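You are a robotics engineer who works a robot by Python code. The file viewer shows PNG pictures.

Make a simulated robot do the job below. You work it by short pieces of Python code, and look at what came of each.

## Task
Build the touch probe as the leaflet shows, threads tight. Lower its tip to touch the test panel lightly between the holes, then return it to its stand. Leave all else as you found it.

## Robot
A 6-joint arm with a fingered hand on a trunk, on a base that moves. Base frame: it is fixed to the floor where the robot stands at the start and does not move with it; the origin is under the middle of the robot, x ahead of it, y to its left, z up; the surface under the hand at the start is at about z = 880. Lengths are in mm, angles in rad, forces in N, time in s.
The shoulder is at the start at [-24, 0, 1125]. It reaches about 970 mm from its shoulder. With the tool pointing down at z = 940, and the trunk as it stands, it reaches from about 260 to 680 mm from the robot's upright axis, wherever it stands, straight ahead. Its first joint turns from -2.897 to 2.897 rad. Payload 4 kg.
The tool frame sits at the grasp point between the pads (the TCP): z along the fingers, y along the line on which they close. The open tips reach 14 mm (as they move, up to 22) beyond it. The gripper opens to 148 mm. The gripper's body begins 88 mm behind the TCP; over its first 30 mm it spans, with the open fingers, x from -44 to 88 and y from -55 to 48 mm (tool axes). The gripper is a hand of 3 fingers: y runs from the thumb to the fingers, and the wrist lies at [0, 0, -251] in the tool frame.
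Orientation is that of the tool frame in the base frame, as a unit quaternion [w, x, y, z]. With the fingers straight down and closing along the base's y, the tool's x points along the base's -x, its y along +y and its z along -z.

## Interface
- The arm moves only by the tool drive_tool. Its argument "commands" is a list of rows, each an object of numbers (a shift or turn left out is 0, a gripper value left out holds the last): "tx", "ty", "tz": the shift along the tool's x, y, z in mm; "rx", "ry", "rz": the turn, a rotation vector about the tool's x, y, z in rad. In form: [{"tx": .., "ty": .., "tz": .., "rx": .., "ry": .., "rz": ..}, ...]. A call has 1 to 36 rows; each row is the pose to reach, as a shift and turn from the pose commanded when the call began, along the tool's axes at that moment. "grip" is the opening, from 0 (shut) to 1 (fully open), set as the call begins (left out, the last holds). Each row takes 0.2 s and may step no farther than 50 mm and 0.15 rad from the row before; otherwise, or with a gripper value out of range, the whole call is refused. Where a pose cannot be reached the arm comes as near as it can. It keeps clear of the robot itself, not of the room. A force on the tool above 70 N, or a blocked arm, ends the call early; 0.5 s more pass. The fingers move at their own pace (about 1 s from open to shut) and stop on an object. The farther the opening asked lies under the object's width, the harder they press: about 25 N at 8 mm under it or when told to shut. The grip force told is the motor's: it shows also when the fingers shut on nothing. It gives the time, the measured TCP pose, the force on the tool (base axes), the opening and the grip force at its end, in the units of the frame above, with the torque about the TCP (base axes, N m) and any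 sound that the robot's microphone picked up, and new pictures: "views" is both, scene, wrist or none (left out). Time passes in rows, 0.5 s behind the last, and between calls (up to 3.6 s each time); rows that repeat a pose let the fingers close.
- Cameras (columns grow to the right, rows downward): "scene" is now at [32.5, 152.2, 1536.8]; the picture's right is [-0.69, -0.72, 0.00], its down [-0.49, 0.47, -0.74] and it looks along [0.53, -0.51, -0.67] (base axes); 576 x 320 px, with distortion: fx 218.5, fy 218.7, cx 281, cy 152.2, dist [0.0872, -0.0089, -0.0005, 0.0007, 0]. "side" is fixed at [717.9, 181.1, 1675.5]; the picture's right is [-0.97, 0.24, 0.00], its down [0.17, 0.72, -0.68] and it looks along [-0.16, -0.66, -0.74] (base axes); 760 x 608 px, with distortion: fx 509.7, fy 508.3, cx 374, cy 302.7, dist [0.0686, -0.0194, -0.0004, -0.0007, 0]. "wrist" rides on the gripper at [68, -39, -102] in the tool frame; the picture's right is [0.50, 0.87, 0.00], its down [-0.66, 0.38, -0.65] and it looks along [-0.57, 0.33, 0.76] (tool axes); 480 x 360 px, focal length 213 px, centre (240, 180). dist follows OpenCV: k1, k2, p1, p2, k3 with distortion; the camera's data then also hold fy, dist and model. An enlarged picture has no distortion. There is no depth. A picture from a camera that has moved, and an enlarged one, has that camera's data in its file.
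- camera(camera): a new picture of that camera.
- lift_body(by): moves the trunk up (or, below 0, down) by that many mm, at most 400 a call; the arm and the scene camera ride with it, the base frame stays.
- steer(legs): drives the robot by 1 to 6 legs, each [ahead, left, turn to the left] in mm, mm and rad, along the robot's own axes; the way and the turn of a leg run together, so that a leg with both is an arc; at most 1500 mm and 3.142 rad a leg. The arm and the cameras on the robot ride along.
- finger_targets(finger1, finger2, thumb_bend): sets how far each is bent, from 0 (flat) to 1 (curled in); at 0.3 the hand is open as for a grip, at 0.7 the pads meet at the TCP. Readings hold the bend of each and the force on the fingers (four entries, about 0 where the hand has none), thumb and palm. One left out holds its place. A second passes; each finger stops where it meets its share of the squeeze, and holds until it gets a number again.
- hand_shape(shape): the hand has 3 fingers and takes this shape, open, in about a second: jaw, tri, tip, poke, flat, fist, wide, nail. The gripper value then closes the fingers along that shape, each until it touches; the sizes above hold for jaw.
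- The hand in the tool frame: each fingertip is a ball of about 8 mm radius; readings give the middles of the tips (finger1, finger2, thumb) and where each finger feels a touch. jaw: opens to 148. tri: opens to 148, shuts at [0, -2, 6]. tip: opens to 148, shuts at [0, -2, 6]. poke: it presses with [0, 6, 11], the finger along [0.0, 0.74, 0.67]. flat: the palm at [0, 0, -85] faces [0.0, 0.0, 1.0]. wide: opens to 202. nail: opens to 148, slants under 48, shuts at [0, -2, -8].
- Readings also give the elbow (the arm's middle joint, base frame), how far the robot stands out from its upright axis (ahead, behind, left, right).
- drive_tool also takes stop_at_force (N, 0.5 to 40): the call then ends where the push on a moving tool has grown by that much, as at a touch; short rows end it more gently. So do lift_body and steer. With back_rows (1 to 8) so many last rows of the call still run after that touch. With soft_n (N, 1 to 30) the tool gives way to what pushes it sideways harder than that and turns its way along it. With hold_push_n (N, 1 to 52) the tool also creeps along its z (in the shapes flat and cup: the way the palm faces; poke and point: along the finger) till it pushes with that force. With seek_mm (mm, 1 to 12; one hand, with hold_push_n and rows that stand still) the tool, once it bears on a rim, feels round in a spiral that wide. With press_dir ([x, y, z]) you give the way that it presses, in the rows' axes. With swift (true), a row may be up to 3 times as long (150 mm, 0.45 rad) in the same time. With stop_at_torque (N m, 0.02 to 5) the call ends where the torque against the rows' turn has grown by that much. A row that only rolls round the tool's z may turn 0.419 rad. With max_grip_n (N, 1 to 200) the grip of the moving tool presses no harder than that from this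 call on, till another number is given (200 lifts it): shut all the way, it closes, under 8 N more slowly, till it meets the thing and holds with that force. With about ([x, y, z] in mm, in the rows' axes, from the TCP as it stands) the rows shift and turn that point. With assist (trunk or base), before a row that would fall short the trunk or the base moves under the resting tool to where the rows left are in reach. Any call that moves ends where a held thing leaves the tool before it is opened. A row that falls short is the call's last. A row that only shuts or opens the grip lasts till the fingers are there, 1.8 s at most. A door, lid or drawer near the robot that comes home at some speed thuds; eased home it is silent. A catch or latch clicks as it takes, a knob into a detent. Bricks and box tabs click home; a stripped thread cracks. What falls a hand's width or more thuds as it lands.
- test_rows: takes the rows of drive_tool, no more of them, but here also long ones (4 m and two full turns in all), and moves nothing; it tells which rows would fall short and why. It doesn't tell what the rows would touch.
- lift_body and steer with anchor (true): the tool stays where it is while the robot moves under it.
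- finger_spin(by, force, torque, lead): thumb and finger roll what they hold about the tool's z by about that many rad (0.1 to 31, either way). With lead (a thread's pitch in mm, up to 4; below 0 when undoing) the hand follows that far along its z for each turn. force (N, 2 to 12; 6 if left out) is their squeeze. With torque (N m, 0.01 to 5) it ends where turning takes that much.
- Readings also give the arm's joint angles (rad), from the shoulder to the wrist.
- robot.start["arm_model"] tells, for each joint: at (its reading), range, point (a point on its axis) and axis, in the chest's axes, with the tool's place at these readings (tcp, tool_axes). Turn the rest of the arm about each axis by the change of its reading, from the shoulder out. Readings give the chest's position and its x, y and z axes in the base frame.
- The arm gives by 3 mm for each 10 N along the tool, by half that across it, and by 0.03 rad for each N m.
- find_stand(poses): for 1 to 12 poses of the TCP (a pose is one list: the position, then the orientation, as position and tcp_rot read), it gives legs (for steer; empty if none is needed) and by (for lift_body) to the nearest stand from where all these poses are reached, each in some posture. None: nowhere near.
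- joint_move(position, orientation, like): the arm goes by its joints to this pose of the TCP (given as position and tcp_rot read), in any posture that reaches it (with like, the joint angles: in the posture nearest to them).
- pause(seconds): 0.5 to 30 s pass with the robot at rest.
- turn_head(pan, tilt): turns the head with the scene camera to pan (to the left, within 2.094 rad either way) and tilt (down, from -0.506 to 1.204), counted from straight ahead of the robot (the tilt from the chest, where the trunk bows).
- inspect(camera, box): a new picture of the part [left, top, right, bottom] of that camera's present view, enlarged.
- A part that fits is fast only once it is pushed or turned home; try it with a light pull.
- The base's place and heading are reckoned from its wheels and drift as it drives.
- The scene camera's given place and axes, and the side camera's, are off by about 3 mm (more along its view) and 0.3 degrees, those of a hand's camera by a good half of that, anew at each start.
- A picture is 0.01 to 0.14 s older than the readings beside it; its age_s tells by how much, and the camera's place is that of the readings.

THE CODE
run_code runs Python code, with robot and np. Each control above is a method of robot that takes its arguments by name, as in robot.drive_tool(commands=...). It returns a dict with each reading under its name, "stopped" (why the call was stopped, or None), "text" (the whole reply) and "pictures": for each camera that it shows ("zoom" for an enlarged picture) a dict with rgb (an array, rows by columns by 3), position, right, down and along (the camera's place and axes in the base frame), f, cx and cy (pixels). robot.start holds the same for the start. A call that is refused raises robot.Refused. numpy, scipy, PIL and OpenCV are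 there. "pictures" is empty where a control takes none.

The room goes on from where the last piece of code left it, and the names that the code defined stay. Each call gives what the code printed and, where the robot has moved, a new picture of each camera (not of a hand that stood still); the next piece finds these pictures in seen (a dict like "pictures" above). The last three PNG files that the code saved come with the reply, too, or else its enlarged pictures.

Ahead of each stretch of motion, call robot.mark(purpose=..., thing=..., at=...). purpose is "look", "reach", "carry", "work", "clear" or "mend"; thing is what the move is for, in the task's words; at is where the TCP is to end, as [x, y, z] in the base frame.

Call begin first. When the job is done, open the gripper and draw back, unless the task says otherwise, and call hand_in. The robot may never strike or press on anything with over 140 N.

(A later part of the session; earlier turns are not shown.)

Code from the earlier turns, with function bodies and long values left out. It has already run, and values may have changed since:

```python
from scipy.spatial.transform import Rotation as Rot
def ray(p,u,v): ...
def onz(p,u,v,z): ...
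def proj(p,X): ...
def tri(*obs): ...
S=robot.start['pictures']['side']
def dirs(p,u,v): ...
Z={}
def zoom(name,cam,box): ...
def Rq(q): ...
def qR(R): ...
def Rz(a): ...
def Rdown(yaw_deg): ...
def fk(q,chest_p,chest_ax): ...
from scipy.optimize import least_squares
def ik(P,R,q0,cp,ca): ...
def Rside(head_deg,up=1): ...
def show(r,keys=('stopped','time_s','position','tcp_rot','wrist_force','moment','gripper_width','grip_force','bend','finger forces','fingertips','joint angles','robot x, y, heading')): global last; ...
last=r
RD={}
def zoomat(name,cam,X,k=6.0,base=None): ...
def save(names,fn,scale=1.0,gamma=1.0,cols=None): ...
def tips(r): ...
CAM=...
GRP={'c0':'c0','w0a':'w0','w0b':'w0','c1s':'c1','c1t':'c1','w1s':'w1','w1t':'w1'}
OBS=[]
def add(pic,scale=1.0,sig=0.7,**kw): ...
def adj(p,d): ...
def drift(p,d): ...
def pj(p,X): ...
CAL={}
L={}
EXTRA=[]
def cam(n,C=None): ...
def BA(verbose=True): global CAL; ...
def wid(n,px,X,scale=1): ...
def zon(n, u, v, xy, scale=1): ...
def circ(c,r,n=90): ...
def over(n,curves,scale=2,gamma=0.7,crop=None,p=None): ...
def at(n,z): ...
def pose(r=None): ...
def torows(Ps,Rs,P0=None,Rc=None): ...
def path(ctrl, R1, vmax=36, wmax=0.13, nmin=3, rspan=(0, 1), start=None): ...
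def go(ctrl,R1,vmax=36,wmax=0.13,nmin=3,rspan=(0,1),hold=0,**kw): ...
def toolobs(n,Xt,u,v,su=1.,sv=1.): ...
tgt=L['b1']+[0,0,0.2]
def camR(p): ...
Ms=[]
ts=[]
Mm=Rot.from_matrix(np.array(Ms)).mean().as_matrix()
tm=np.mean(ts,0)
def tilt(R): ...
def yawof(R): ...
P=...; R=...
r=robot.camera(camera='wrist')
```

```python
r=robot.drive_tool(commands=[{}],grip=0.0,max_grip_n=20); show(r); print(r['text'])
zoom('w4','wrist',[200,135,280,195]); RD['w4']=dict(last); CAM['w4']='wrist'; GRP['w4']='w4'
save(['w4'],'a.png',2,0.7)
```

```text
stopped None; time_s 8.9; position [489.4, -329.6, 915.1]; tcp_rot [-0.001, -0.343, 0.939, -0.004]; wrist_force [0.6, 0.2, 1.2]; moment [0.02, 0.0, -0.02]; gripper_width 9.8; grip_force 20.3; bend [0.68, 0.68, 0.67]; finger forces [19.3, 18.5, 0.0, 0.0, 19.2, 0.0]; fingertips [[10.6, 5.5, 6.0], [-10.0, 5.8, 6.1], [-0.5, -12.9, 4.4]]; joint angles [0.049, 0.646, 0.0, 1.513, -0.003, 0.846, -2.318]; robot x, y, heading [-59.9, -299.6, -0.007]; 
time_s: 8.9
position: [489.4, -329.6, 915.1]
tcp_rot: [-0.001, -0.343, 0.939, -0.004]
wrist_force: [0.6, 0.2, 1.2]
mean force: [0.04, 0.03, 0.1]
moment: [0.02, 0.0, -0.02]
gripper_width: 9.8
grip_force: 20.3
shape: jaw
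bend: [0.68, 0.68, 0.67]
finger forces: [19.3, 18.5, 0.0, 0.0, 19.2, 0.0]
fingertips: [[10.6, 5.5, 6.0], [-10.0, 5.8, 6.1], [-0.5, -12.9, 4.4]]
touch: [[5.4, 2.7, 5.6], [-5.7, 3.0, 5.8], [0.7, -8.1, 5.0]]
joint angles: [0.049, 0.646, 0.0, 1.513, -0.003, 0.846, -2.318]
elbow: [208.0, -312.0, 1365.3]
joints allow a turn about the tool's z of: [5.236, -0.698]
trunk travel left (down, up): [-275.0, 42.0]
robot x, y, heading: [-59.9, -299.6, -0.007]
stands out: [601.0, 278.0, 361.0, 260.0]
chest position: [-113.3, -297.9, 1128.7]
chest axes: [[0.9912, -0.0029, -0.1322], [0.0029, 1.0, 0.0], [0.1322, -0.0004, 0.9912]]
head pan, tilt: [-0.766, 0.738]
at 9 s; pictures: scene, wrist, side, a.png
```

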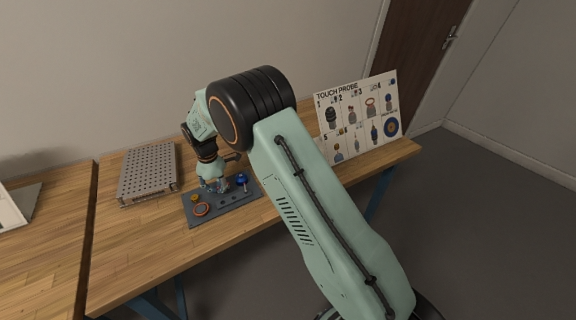

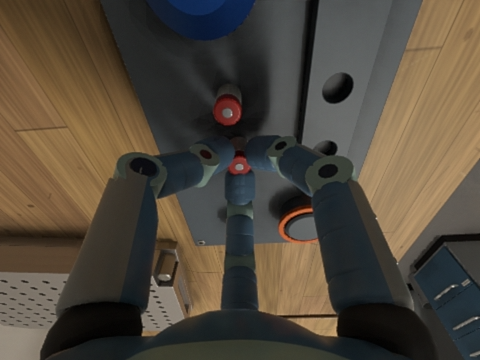

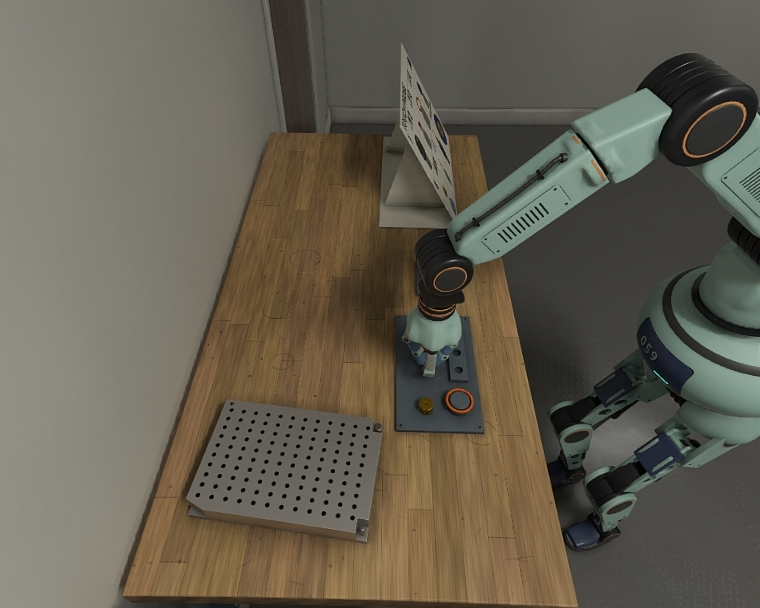

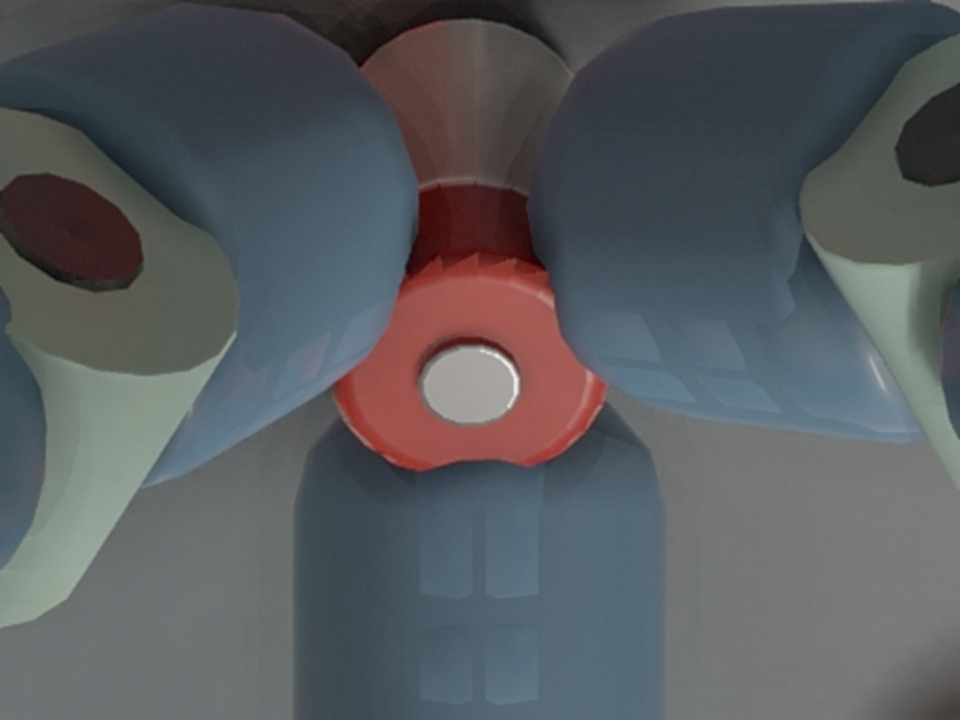

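```python
P,R=pose(); tgt=np.array([L['wN'][0],L['wN'][1],1011.5])
robot.mark(purpose='carry',thing='first battery cell',at=[402.1,-551.9,992])
r=go([P+[0,0,90],P+[-10,-25,150],tgt+[8,20,55],tgt+[0,0,35],tgt],Rdown(-15.4),vmax=32,rspan=(0.1,0.9))
k=[0]
def wz(name,box):
    zoom(name,'wrist',box); RD[name]=dict(last); CAM[name]='wrist'; GRP[name]=name[:-1] if name[-1].isalpha() else name
def sz(name,X,k=6):
    zoomat(name,'side',X,k,S); CAM[name]='side'
wz('w5a',[200,115,280,175]); wz('w5b',[160,60,320,180]); sz('s5',tgt-[0,0,25])
save(['w5a','w5b'],'a.png',2,0.6); save([over('s5',[L['wN'],L['wF']],3,0.6,(tgt-[0,0,25],400))],'b.png')
```

```text
stopped None; time_s 12.4; position [402.8, -550.2, 1009.6]; tcp_rot [0.0, 0.136, 0.991, 0.0]; wrist_force [0.4, 0.1, -0.3]; moment [0.0, 0.02, 0.02]; gripper_width 9.8; grip_force 19.5; bend [0.68, 0.68, 0.67]; finger forces [19.3, 17.9, 0.0, 0.0, 19.2, 0.0]; fingertips [[10.6, 5.5, 6.0], [-10.0, 5.8, 6.1], [-0.5, -12.9, 4.4]]; joint angles [0.497, 0.468, 0.0, 1.56, 0.075, 1.0, -1.834]; robot x, y, heading [-59.9, -299.6, -0.007];
at 12 s; pictures: scene, wrist, side, a.png, b.png
```

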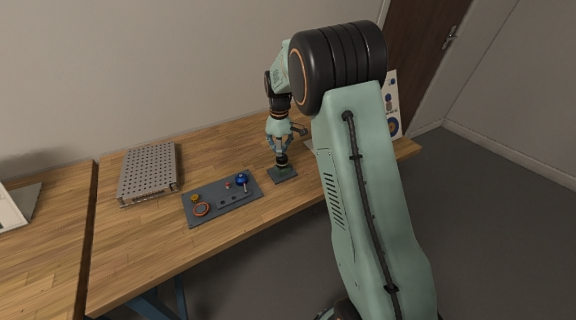

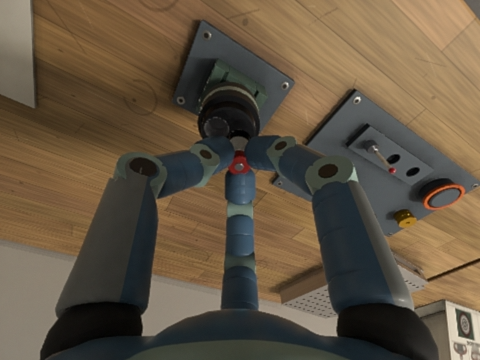

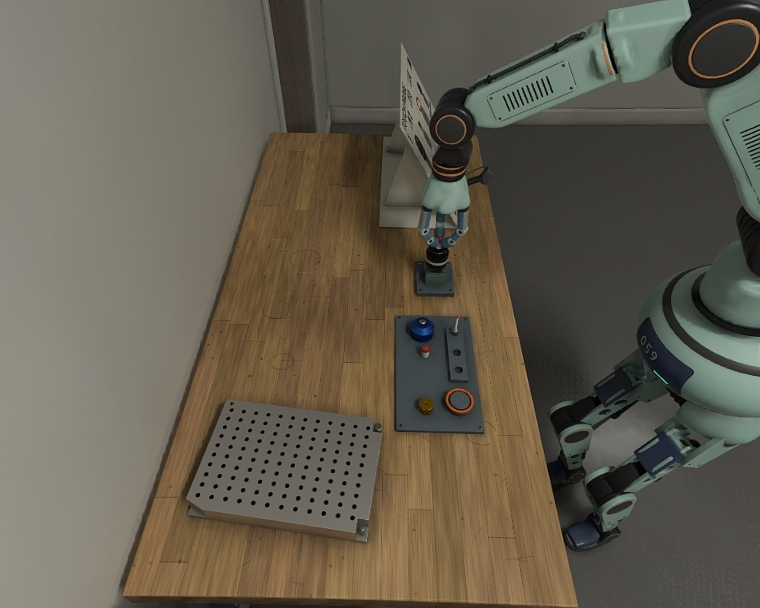

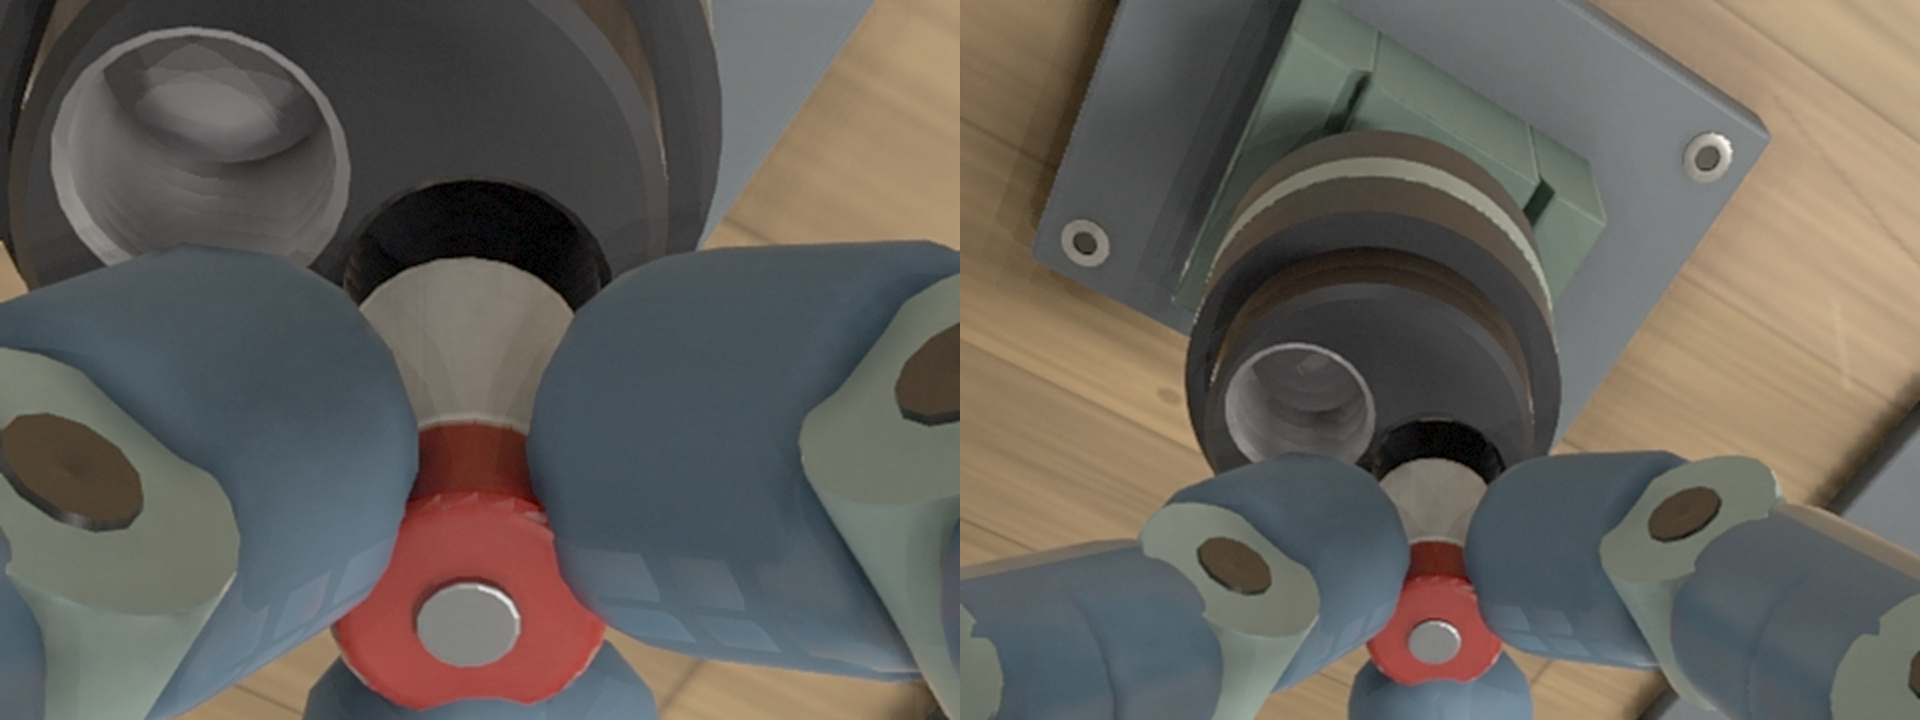

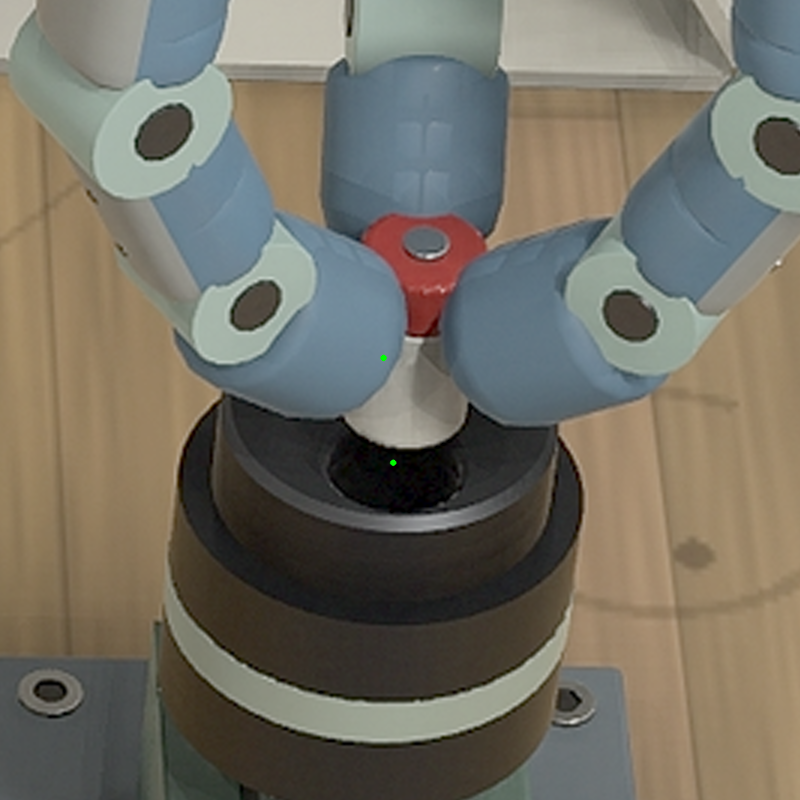

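```python
EXTRA[:]=EXTRA[1:]
def BA(verbose=True,only=None):
    global CAL
    names=sorted({o[1] for o in OBS}); grps=sorted({GRP[o[0]] for o in OBS if o[0] in GRP})
    blocks=[('side',6),('scene',6),('wrist',6),('drift',3)]+[(g,6) for g in grps]
    sig={'side':[3,3,5,5,5,5],'scene':[3,3,5,5,5,5],'wrist':[1.7,1.7,2.5,3,3,3],'drift':[6,6,10]}
    for g in grps: sig[g]=[.7,.7,.7,2,2,2]
    for n in names:
        if n not in L: L[n]=tri(*[(cam(o[0]),o[2],o[3]) for o in OBS if o[1]==n])[0]
    x0=np.concatenate([CAL.get(b,np.zeros(k)) for b,k in blocks]+[L[n] for n in names])
    pics=sorted({o[0] for o in OBS}); by={n:[o for o in OBS if o[0]==n] for n in pics}; order=[o for n in pics for o in by[n]]
    uv={n:np.array([o[2:4] for o in by[n]]) for n in pics}; sg={n:np.array([[o[4]] for o in by[n]]) for n in pics}
    def un(x):
        C={};i=0
        for b,k in blocks: C[b]=x[i:i+k]; i+=k
        return C,{n:x[i+3*j:i+3*j+3] for j,n in enumerate(names)}
    def f(x):
        C,LL=un(x)
        r=[((pj(cam(n,C),np.array([LL[o[1]] for o in by[n]]))-uv[n])/sg[n]).ravel() for n in pics]
        r+=[C[b]/sig[b] for b,k in blocks]
        r+=[np.atleast_1d(e(C,LL)) for e in EXTRA]
        return np.concatenate(r)
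    s=least_squares(f,x0,max_nfev=8); CAL,LL=un(s.x); L.update(LL)
    res=s.fun[:2*len(OBS)].reshape(-1,2)
    print('rms',round(np.sqrt((res**2).mean()),2),[(o[:2],r.round(1)) for o,r in zip(order,res) if np.abs(r).max()>1.8])
    if verbose:
        for b,k in blocks[:3]+blocks[-1:]: print(b,CAL[b])
        for n in (only or names): print(n,L[n])
def uncrop(n,X,h,scale,u,v):
    c=pj(cam(n),X)*scale; return (u+int(max(c[0]-h,0)))/scale,(v+int(max(c[1]-h,0)))/scale
nub_s=uncrop('s5',tgt-[0,0,25],400,3,426,241); bot_s=uncrop('s5',tgt-[0,0,25],400,3,405,449); st3s=uncrop('s5',tgt-[0,0,25],400,3,50,692)
wz('w5c',[190,20,390,170]); wz('w5d',[340,120,440,195])
save([over('w5c',[L[k] for k in('st4','st2','scr4')],2),over('w5d',[L[k] for k in('ruby','h1','h2')],2)],'a.png')
zoomat('c5','scene',[403,-553,960],6,seen['scene']); CAM['c5']='scene'; GRP['c5']='c5'
save([over('c5',[L[k] for k in('st4','st2','st1','wF')],2,0.6)],'b.png')
```

```text
at 12 s; pictures: a.png, b.png
```

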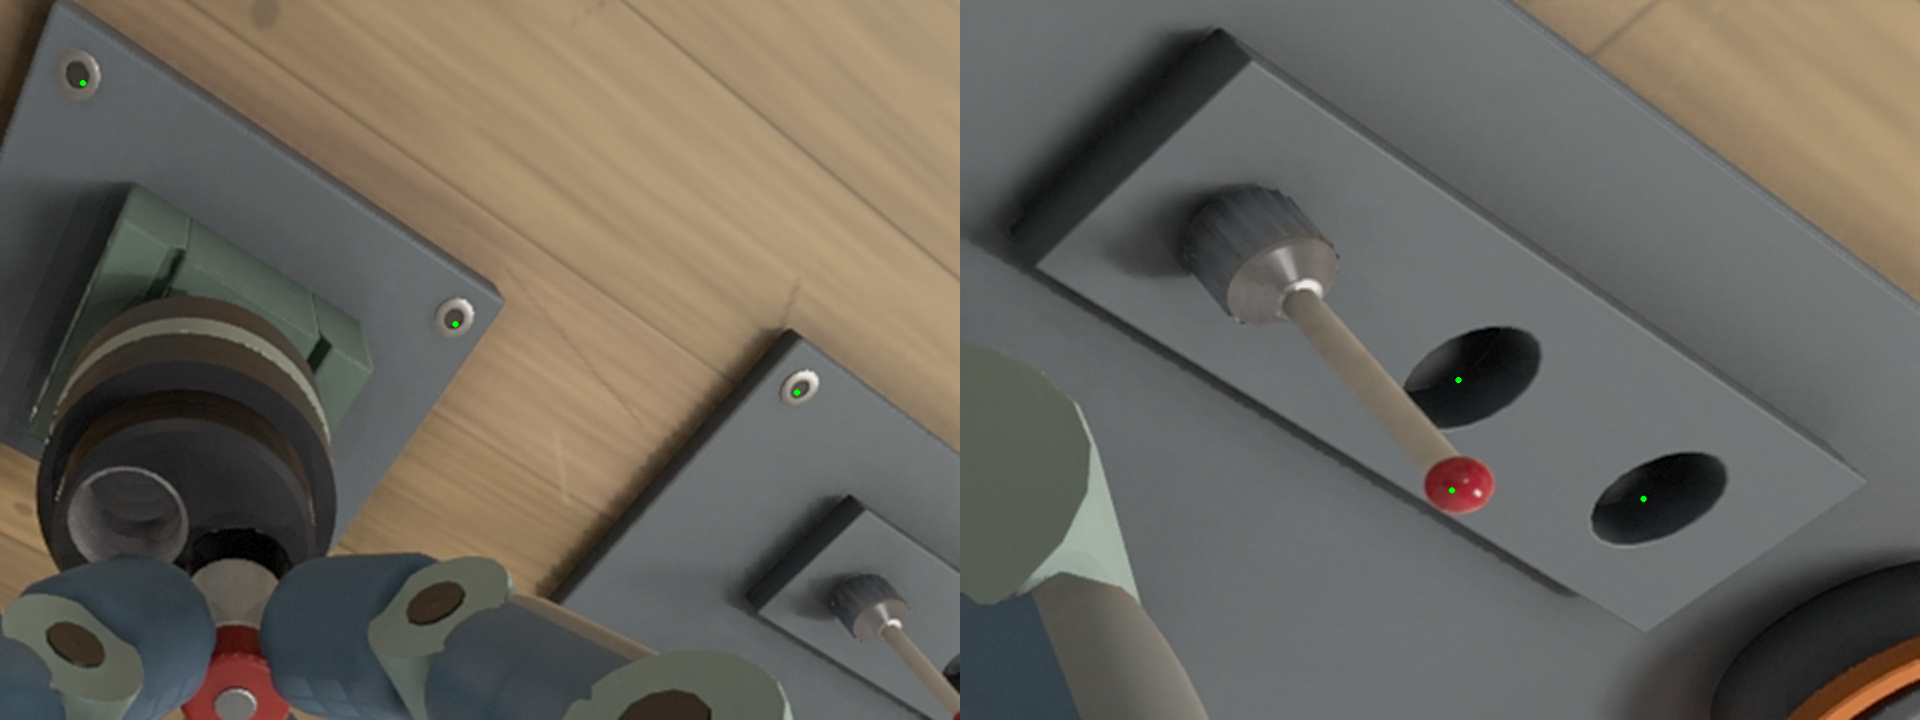

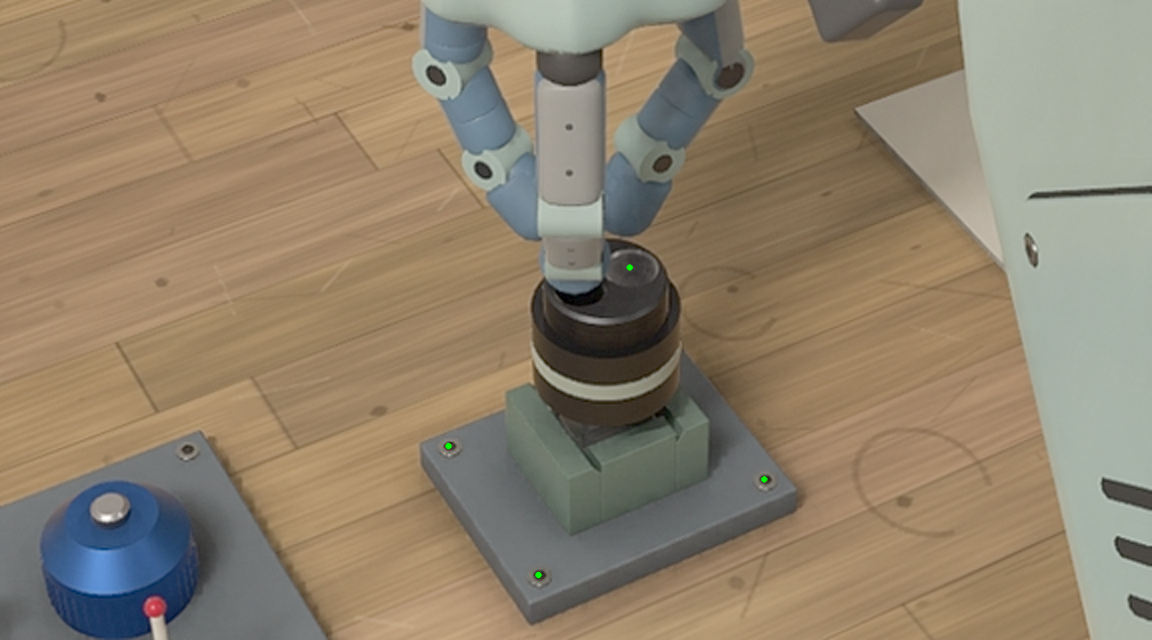

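```python
add('w5a',2,sig=1.5,nub5=(468.5,625))
add('w5b',2,wF=(341,408),st3=(125,243),st2=(748,157))
add('w5c',2,st4=(78,74),st2=(454,317),scr4=(799,387))
add('w5d',2,sig=1.2,ruby=(499,484),h1=(699,499),h2=(513,377))
add('s5',1,nub5=nub_s,st3=st3s)
BA(True,['nub5','wN','wF','b1','b2','ruby','cap','gold','st1','scr1'])
P,R=pose(); print('tcp',P, 'nub in tool',R.T@(L['nub5']-P))
nb=L['nub5']
cs=[circ(nb-[0,0,1],7.25,24),circ(nb-[0,0,25],7.25,30),circ(L['wN'],7.5,30),circ(L['wF'],8.5,30)]
save([over('w5a',cs,2,0.6),over('s5',cs,4,0.6,(nb-[0,0,20],360))],'a.png')
```

```text
rms 0.43 []
side [ 1.31 -1.29 -0.06 -0.17  1.79  0.12]
scene [ 0.64  0.18  0.98  0.41 -1.83  5.44]
wrist [ 0.27 -0.73 -0.87  0.49  1.16  1.04]
w5 [ 0.34  0.31  0.7   1.56 -1.98 -0.71]
nub5 [ 400.13 -551.49 1010.39]
wN [ 400.56 -551.28  977.38]
wF [ 395.67 -568.76  977.41]
b1 [ 488.75 -328.66  913.65]
b2 [ 482.76 -363.15  913.65]
ruby [ 412.8  -392.94  948.08]
cap [ 472.47 -417.1   924.38]
gold [ 517.02 -252.    906.31]
st1 [ 439.97 -527.87  893.33]
scr1 [ 438.71 -195.78  889.29]
tcp [ 402.8 -550.2 1009.6] nub in tool [ 2.22 -1.97 -0.79]
at 12 s; pictures: a.png
```

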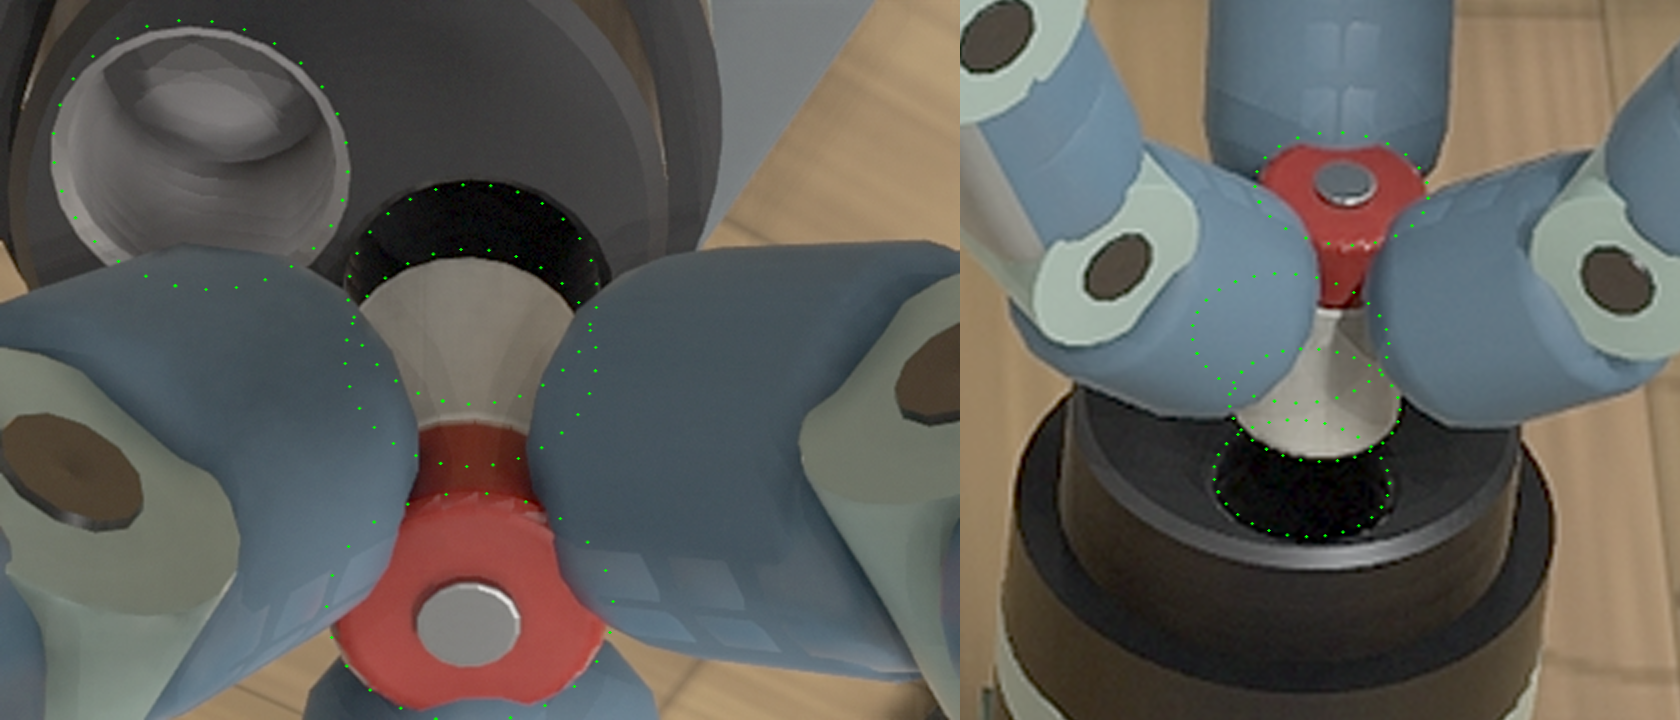

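```python
def rel(ds,hold=0,**kw):
    P,R=pose(); rows=torows([P+np.array(d,float) for d in ds],[R]*len(ds)); rows+=[rows[-1]]*hold
    r=robot.drive_tool(commands=rows,**kw); show(r,('stopped','time_s','position','tcp_rot','wrist_force','mean force','moment','gripper_width','finger forces','fingertips')); return r
r=rel([[.4,.2,-3],[.4,.2,-6],[.4,.2,-9],[.4,.2,-12],[.4,.2,-14.5],[.4,.2,-16]],stop_at_force=5)
wz('w6a',[200,125,280,185]); sz('s6',L['wN'])
save([over('w6a',[],2,0.6),over('s6',[],4,0.6,(L['wN'],360))],'a.png')
```

```text
stopped None; time_s 14.1; position [401.7, -551.4, 995.5]; tcp_rot [0.0, 0.136, 0.991, 0.0]; wrist_force [-1.0, 0.3, -0.2]; moment [-0.03, 0.02, -0.04]; gripper_width 9.8; finger forces [19.4, 17.9, 0.1, 0.0, 19.3, 0.0]; fingertips [[10.6, 5.5, 6.0], [-10.0, 5.8, 6.1], [-0.5, -12.9, 4.4]];
at 14 s; pictures: scene, wrist, side, a.png
```

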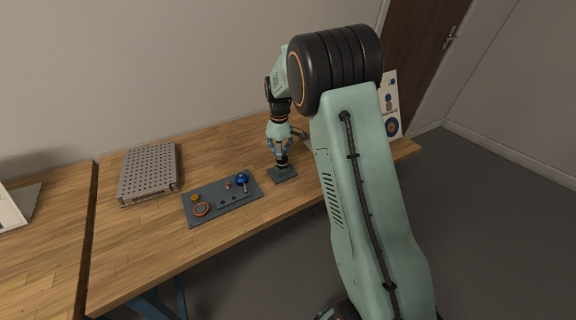

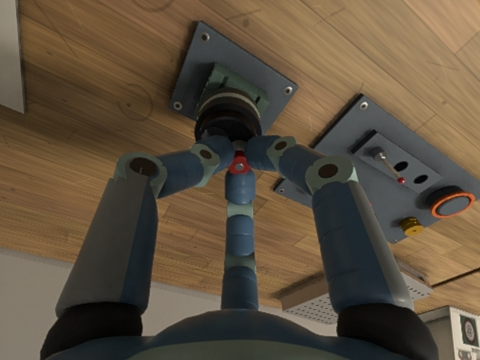

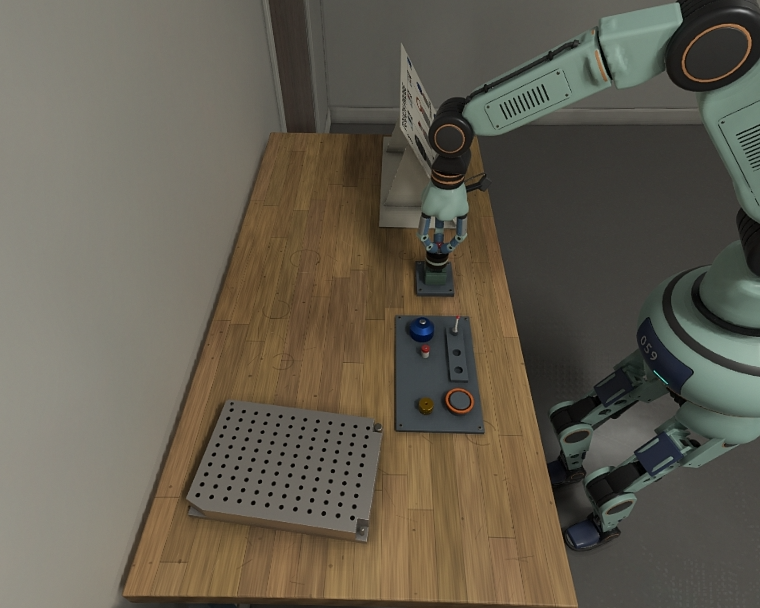

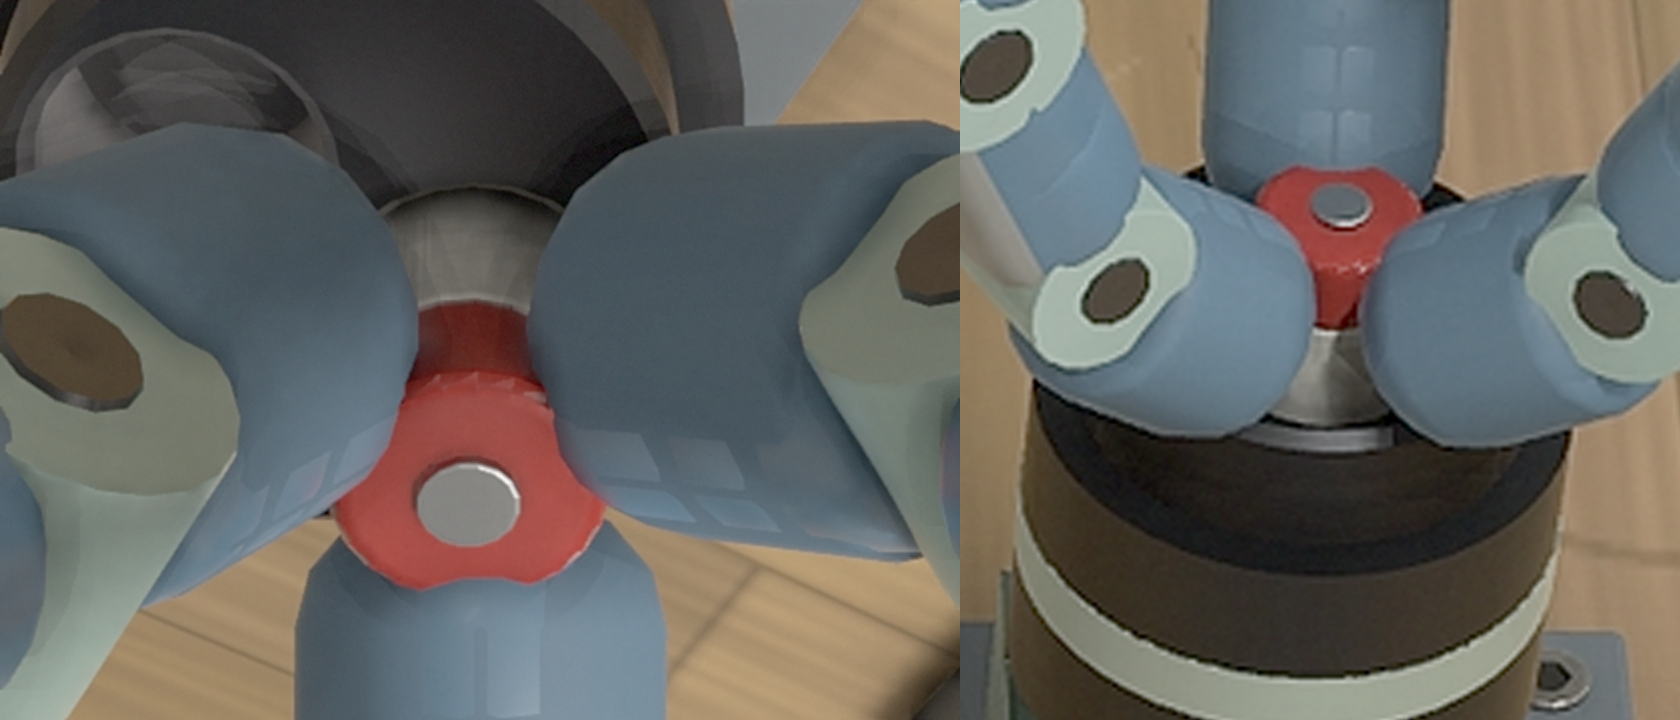

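```python
robot.mark(purpose='clear',thing='first battery cell',at=last['position'])
r=robot.drive_tool(commands=[{}],grip=0.22); show(r); print([l for l in r['text'].split('\n') if 'sound' in l or 'click' in l or 'heard' in l], list(r.keys()))
wz('w7a',[200,125,280,185]); sz('s7',L['wN'])
cs=[np.array([L['wN']+[0,0,z] for z in range(0,22,2)])]
save([over('w7a',[],2,0.6),over('s7',cs,4,0.6,(L['wN'],360))],'a.png')
```

```text
stopped None; time_s 15.2; position [401.7, -551.5, 995.6]; tcp_rot [0.0, 0.136, 0.991, 0.0]; wrist_force [0.3, -0.1, -1.1]; moment [0.0, 0.01, -0.01]; gripper_width 34.1; grip_force 0.0; bend [0.61, 0.61, 0.6]; finger forces [0.0, 0.0, 0.0, 0.0, 0.0, 0.0]; fingertips [[21.3, 12.4, 6.4], [-21.1, 11.7, 6.8], [0.1, -25.4, 6.1]]; joint angles [0.494, 0.487, 0.0, 1.574, 0.077, 0.965, -1.836]; robot x, y, heading [-59.9, -299.6, -0.007]; 
[] ['stopped', 'text', 'time_s', 'position', 'tcp_rot', 'wrist_force', 'mean force', 'moment', 'gripper_width', 'grip_force', 'shape', 'bend', 'finger forces', 'fingertips', 'joint angles', 'elbow', "joints allow a turn about the tool's z of", 'trunk travel left (down, up)', 'robot x, y, heading', 'stands out', 'chest position', 'chest axes', 'head pan, tilt', 'pictures']
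at 15 s; pictures: scene, wrist, side, a.png
```

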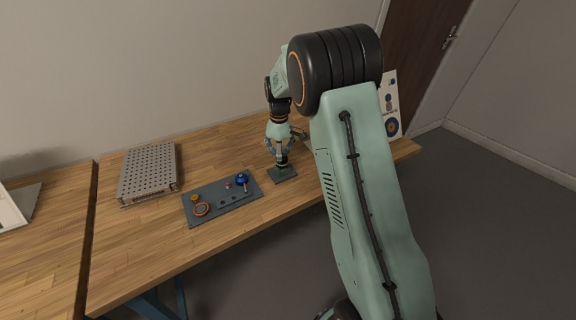

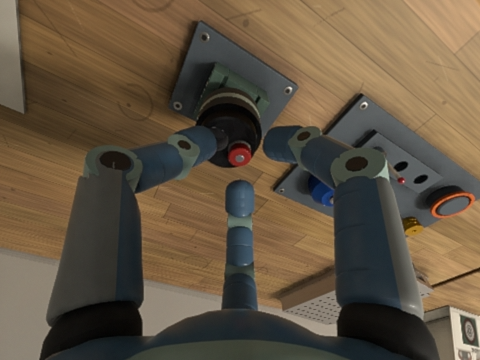

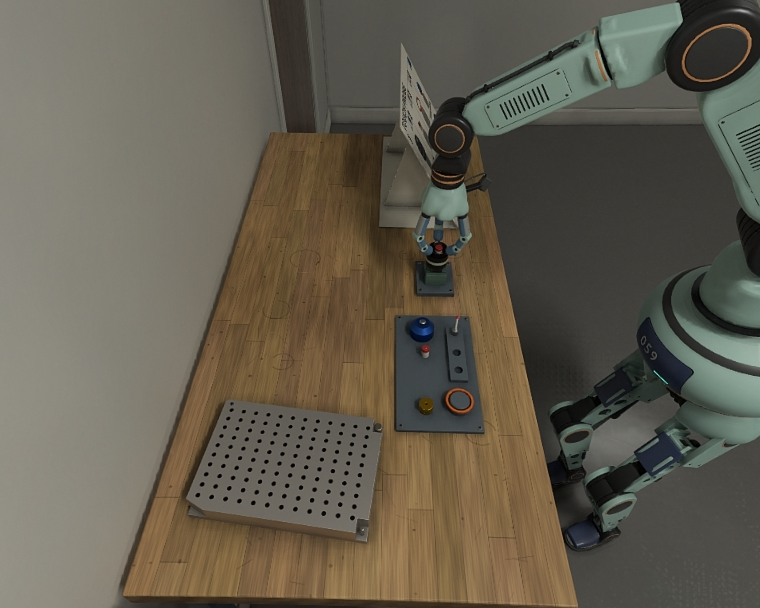

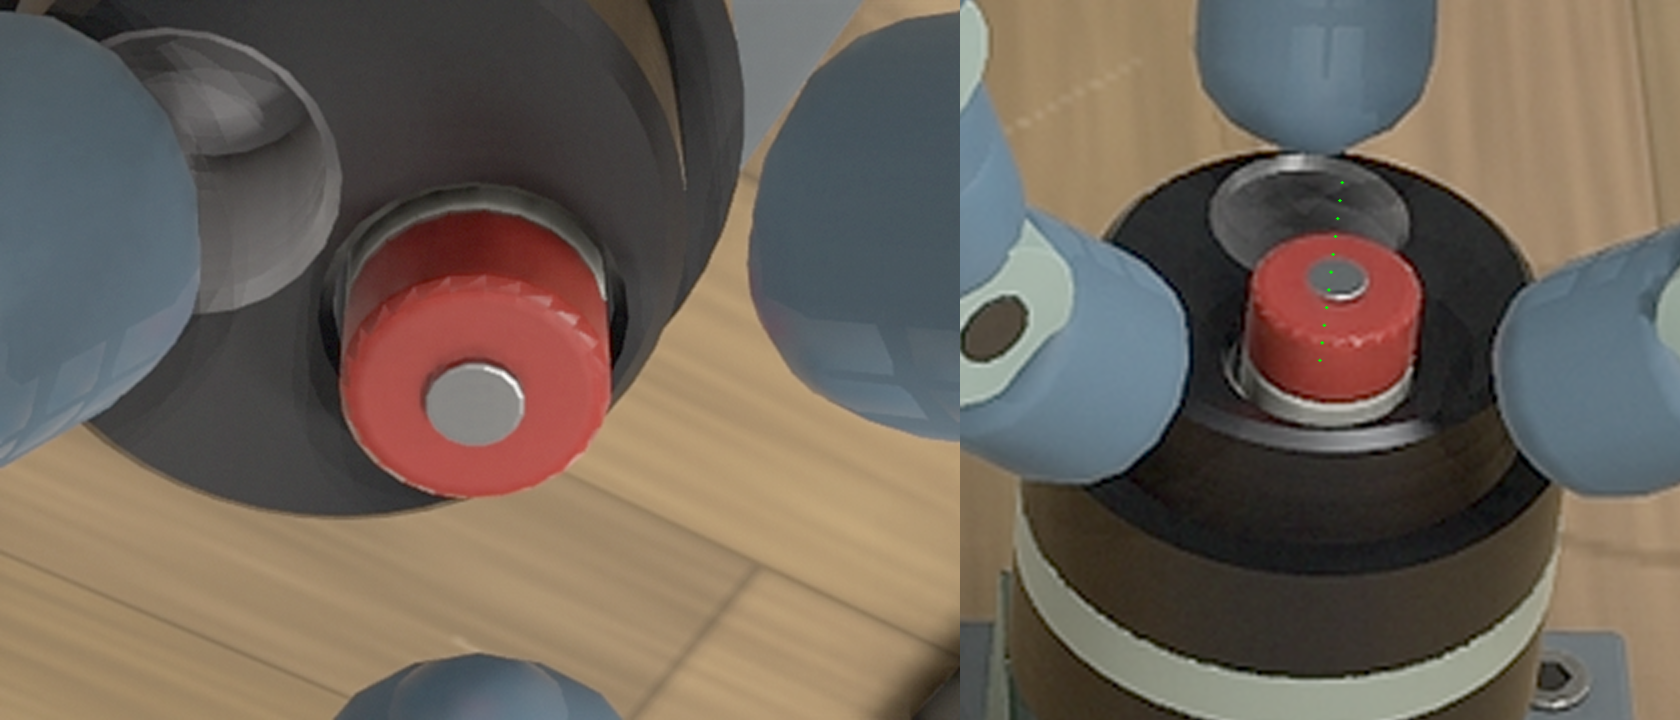

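```python
def infinger(n,u,v,ang,off=0,scale=2):
    P,R=pose(RD[n]); o,d=ray(cam(n),u/scale,v/scale); o=R.T@(o-P); d=R.T@d
    e=np.array([np.cos(ang),np.sin(ang),0]); nn=np.array([-e[1],e[0],0]); s=np.sign(o@nn)
    X=o+d*((s*off-o@nn)/(d@nn)); return np.array([X@e,X[2]])
a2=np.radians(150)
print('open32',[infinger('c2',u,v,a2,o) for u,v,o in[(343,265,11),(418,325,10),(485,318,0),(338,128,0)]])
# depth of far well: far-wall bottom edge
o,d=ray(cam('w5a'),225/2,162/2); c=L['wF']
t=np.roots([d[:2]@d[:2],2*d[:2]@(o-c)[:2],(o-c)[:2]@(o-c)[:2]-7.6**2]).max(); print('well depth',c[2]-(o+t*d)[2])
print('nub above neck',zon('s7',*uncrop('s7',L['wN'],360,4,1337-960,277),L['wN'])-L['wN'][2])
```

```text
open32 [array([ 52.24, -41.99]), array([39.69, -9.61]), array([22.8,  6.6]), array([ 42.38, -80.54])]
well depth 14.579528959203685
nub above neck 9.53559892576152
at 15 s; pictures: none, as the robot has not moved
```

```python
CMD=[np.array([402.3,-551.0,995.2]),Rdown(-15.6)]
OFF=np.array([1.4,-0.3,0.2])
KEYS=('stopped','time_s','position','tcp_rot','wrist_force','mean force','moment','gripper_width','finger forces','fingertips','joint angles')
STD={'stopped','text','time_s','position','tcp_rot','wrist_force','mean force','moment','gripper_width','grip_force','shape','bend','finger forces','fingertips','joint angles','elbow',"joints allow a turn about the tool's z of",'trunk travel left (down, up)','robot x, y, heading','stands out','chest position','chest axes','head pan, tilt','pictures','touch'}
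def drive(Ps,Rs,**kw):
    rows=torows(Ps,Rs,*CMD)
    r=robot.drive_tool(commands=rows,**kw); show(r,KEYS)
    for k in r:
        if k not in STD: print('  >>',k,r[k])
    if r['stopped'] or 'hold_push_n' in kw or 'soft_n' in kw:
        CMD[:]=pose(r); print('  TEXT:',[l for l in r['text'].split('\n') if l.split(':')[0] not in STD])
    else: CMD[:]=[np.array(Ps[-1],float),Rs[-1]]
    P,R=pose(r); print('  read-cmd',P-CMD[0],'tilt',1000*R[:2,2],'yaw',round(yawof(R),1))
    return r
def go(ctrl,R1,vmax=36,wmax=0.13,nmin=3,rspan=(0,1),hold=0,pre=0,**kw):
    Ps,Rs=path(ctrl,R1,vmax,wmax,nmin,rspan,start=CMD)
    Ps=[CMD[0]]*pre+list(Ps)+[Ps[-1]]*hold; Rs=[CMD[1]]*pre+Rs+[Rs[-1]]*hold
    return drive(Ps,Rs,**kw)
def rel(ds,hold=0,**kw):
    Ps=[CMD[0]+np.array(d,float) for d in ds]; Ps+=[Ps[-1]]*hold
    return drive(Ps,[CMD[1]]*len(Ps),**kw)
def multi(segs,vmax=36,wmax=0.13):
    # segs: list of (ctrl,R1,dict) run one after the other without a stop in between
    st=tuple(CMD); Ps=[];Rs=[]
    for c,R1,o in segs:
        p,r=path(c,R1,start=st,**o); Ps+=list(p); Rs+=r; st=(p[-1],r[-1])
    return Ps,Rs
tgt=L['b2']+OFF+[0,0,0.2]; P=CMD[0]
robot.mark(purpose='reach',thing='second battery cell',at=tgt.tolist())
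Ps,Rs=path([P+[0,0,60],P+[10,30,75],tgt+[-5,-15,150],tgt+[0,0,130],tgt+[0,0,60],tgt],Rdown(40),vmax=30,rspan=(0.08,0.75),start=CMD)
print(np.array(Ps))
r=drive(Ps,Rs)
wz('w8a',[200,135,280,195]); save(['w8a'],'a.png',2,0.7)
```

```text
[[ 402.31 -550.97  997.98]
 [ 402.49 -550.46 1006.29]
 [ 403.63 -547.51 1019.77]
 [ 407.78 -537.35 1035.59]
 [ 416.28 -517.37 1047.64]
 [ 427.32 -492.06 1053.61]
 [ 438.74 -466.19 1054.71]
 [ 450.18 -440.45 1051.83]
 [ 461.29 -415.5  1044.48]
 [ 471.36 -392.85 1030.98]
 [ 478.82 -375.92 1009.77]
 [ 482.62 -367.15  983.26]
 [ 483.84 -364.26  958.48]
 [ 484.12 -363.57  939.05]
 [ 484.16 -363.46  925.16]
 [ 484.16 -363.45  916.83]
 [ 484.16 -363.45  914.05]]
stopped None; time_s 18.8; position [484.2, -364.1, 913.2]; tcp_rot [-0.001, -0.343, 0.939, 0.001]; wrist_force [-0.4, -0.4, 0.5]; moment [-0.01, 0.01, 0.03]; gripper_width 33.8; finger forces [0.0, 0.0, 0.0, 0.0, 0.0, 0.0]; fingertips [[21.3, 12.4, 6.4], [-21.1, 11.7, 6.8], [0.1, -25.4, 6.1]]; joint angles [0.115, 0.646, 0.0, 1.522, 0.023, 0.845, -2.402]; 
  read-cmd [ 0.04 -0.65 -0.85] tilt [-2.57  1.19] yaw 40.1
at 19 s; pictures: scene, wrist, side, a.png
```

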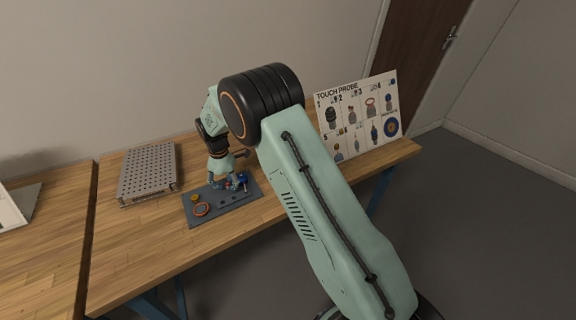

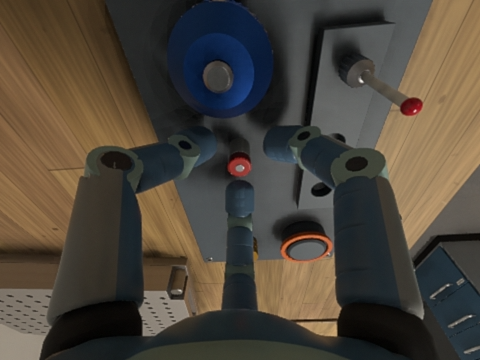

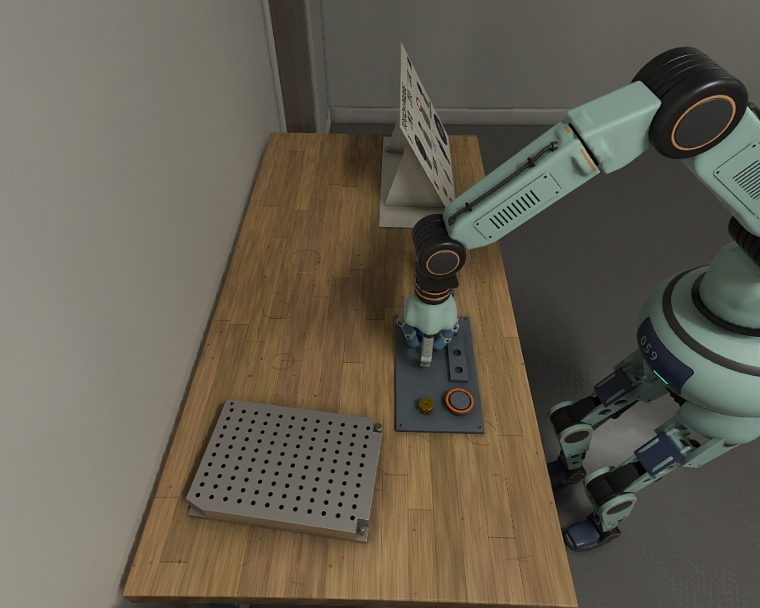

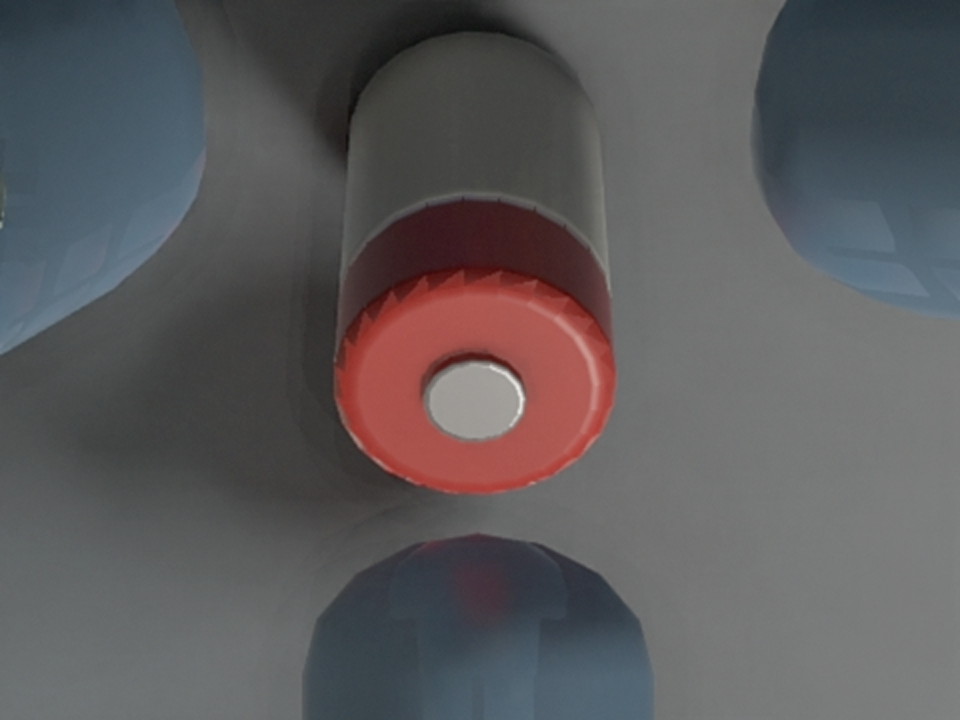

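```python
r=drive([CMD[0]],[CMD[1]],grip=0.0,max_grip_n=18)
assert 7<r['gripper_width']<16
P=CMD[0]; tgt=np.array([L['wF'][0]+1.6,L['wF'][1]+0.3,1009.5])
robot.mark(purpose='carry',thing='second battery cell',at=[tgt[0],tgt[1],995])
r=go([P+[0,0,100],P+[-5,-15,170],tgt+[8,20,70],tgt+[0,0,45],tgt+[0,0,25],tgt],Rdown(-15.6),vmax=30,rspan=(0.12,0.85))
wz('w9a',[200,115,280,175]); wz('w9b',[160,20,340,155]); sz('s9',L['wF']+[0,0,10])
save([over('w9a',[],2,0.6),over('w9b',[],2,0.6)],'a.png'); save([over('s9',[],4,0.6,(L['wF']+[0,0,10],360))],'b.png')
```

```text
stopped None; time_s 20.4; position [484.2, -364.2, 913.4]; tcp_rot [-0.001, -0.343, 0.939, 0.001]; wrist_force [0.2, -0.3, 0.1]; mean force [-0.06, 0.09, 0.26]; moment [0.03, 0.0, 0.0]; gripper_width 12.2; finger forces [15.1, 15.3, 0.1, 0.0, 15.8, 0.0]; fingertips [[10.3, 6.1, 5.4], [-10.1, 5.7, 4.8], [0.2, -13.1, 5.0]]; joint angles [0.115, 0.646, 0.0, 1.522, 0.023, 0.845, -2.402]; 
  read-cmd [ 0.04 -0.75 -0.65] tilt [-2.57  1.19] yaw 40.1
stopped None; time_s 24.1; position [397.3, -569.6, 1008.9]; tcp_rot [-0.001, 0.135, 0.991, 0.001]; wrist_force [-0.3, 0.3, -0.3]; moment [0.0, 0.01, -0.02]; gripper_width 12.3; finger forces [15.5, 14.6, 0.0, 0.0, 17.7, 0.0]; fingertips [[9.6, 4.4, 5.7], [-9.8, 4.8, 4.5], [-0.3, -13.8, 4.6]]; joint angles [0.531, 0.482, 0.0, 1.541, 0.08, 1.007, -1.873]; 
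  read-cmd [ 0.03 -1.14 -0.6 ] tilt [-1.71  2.25] yaw -15.5
at 24 s; pictures: scene, wrist, side, a.png, b.png
```

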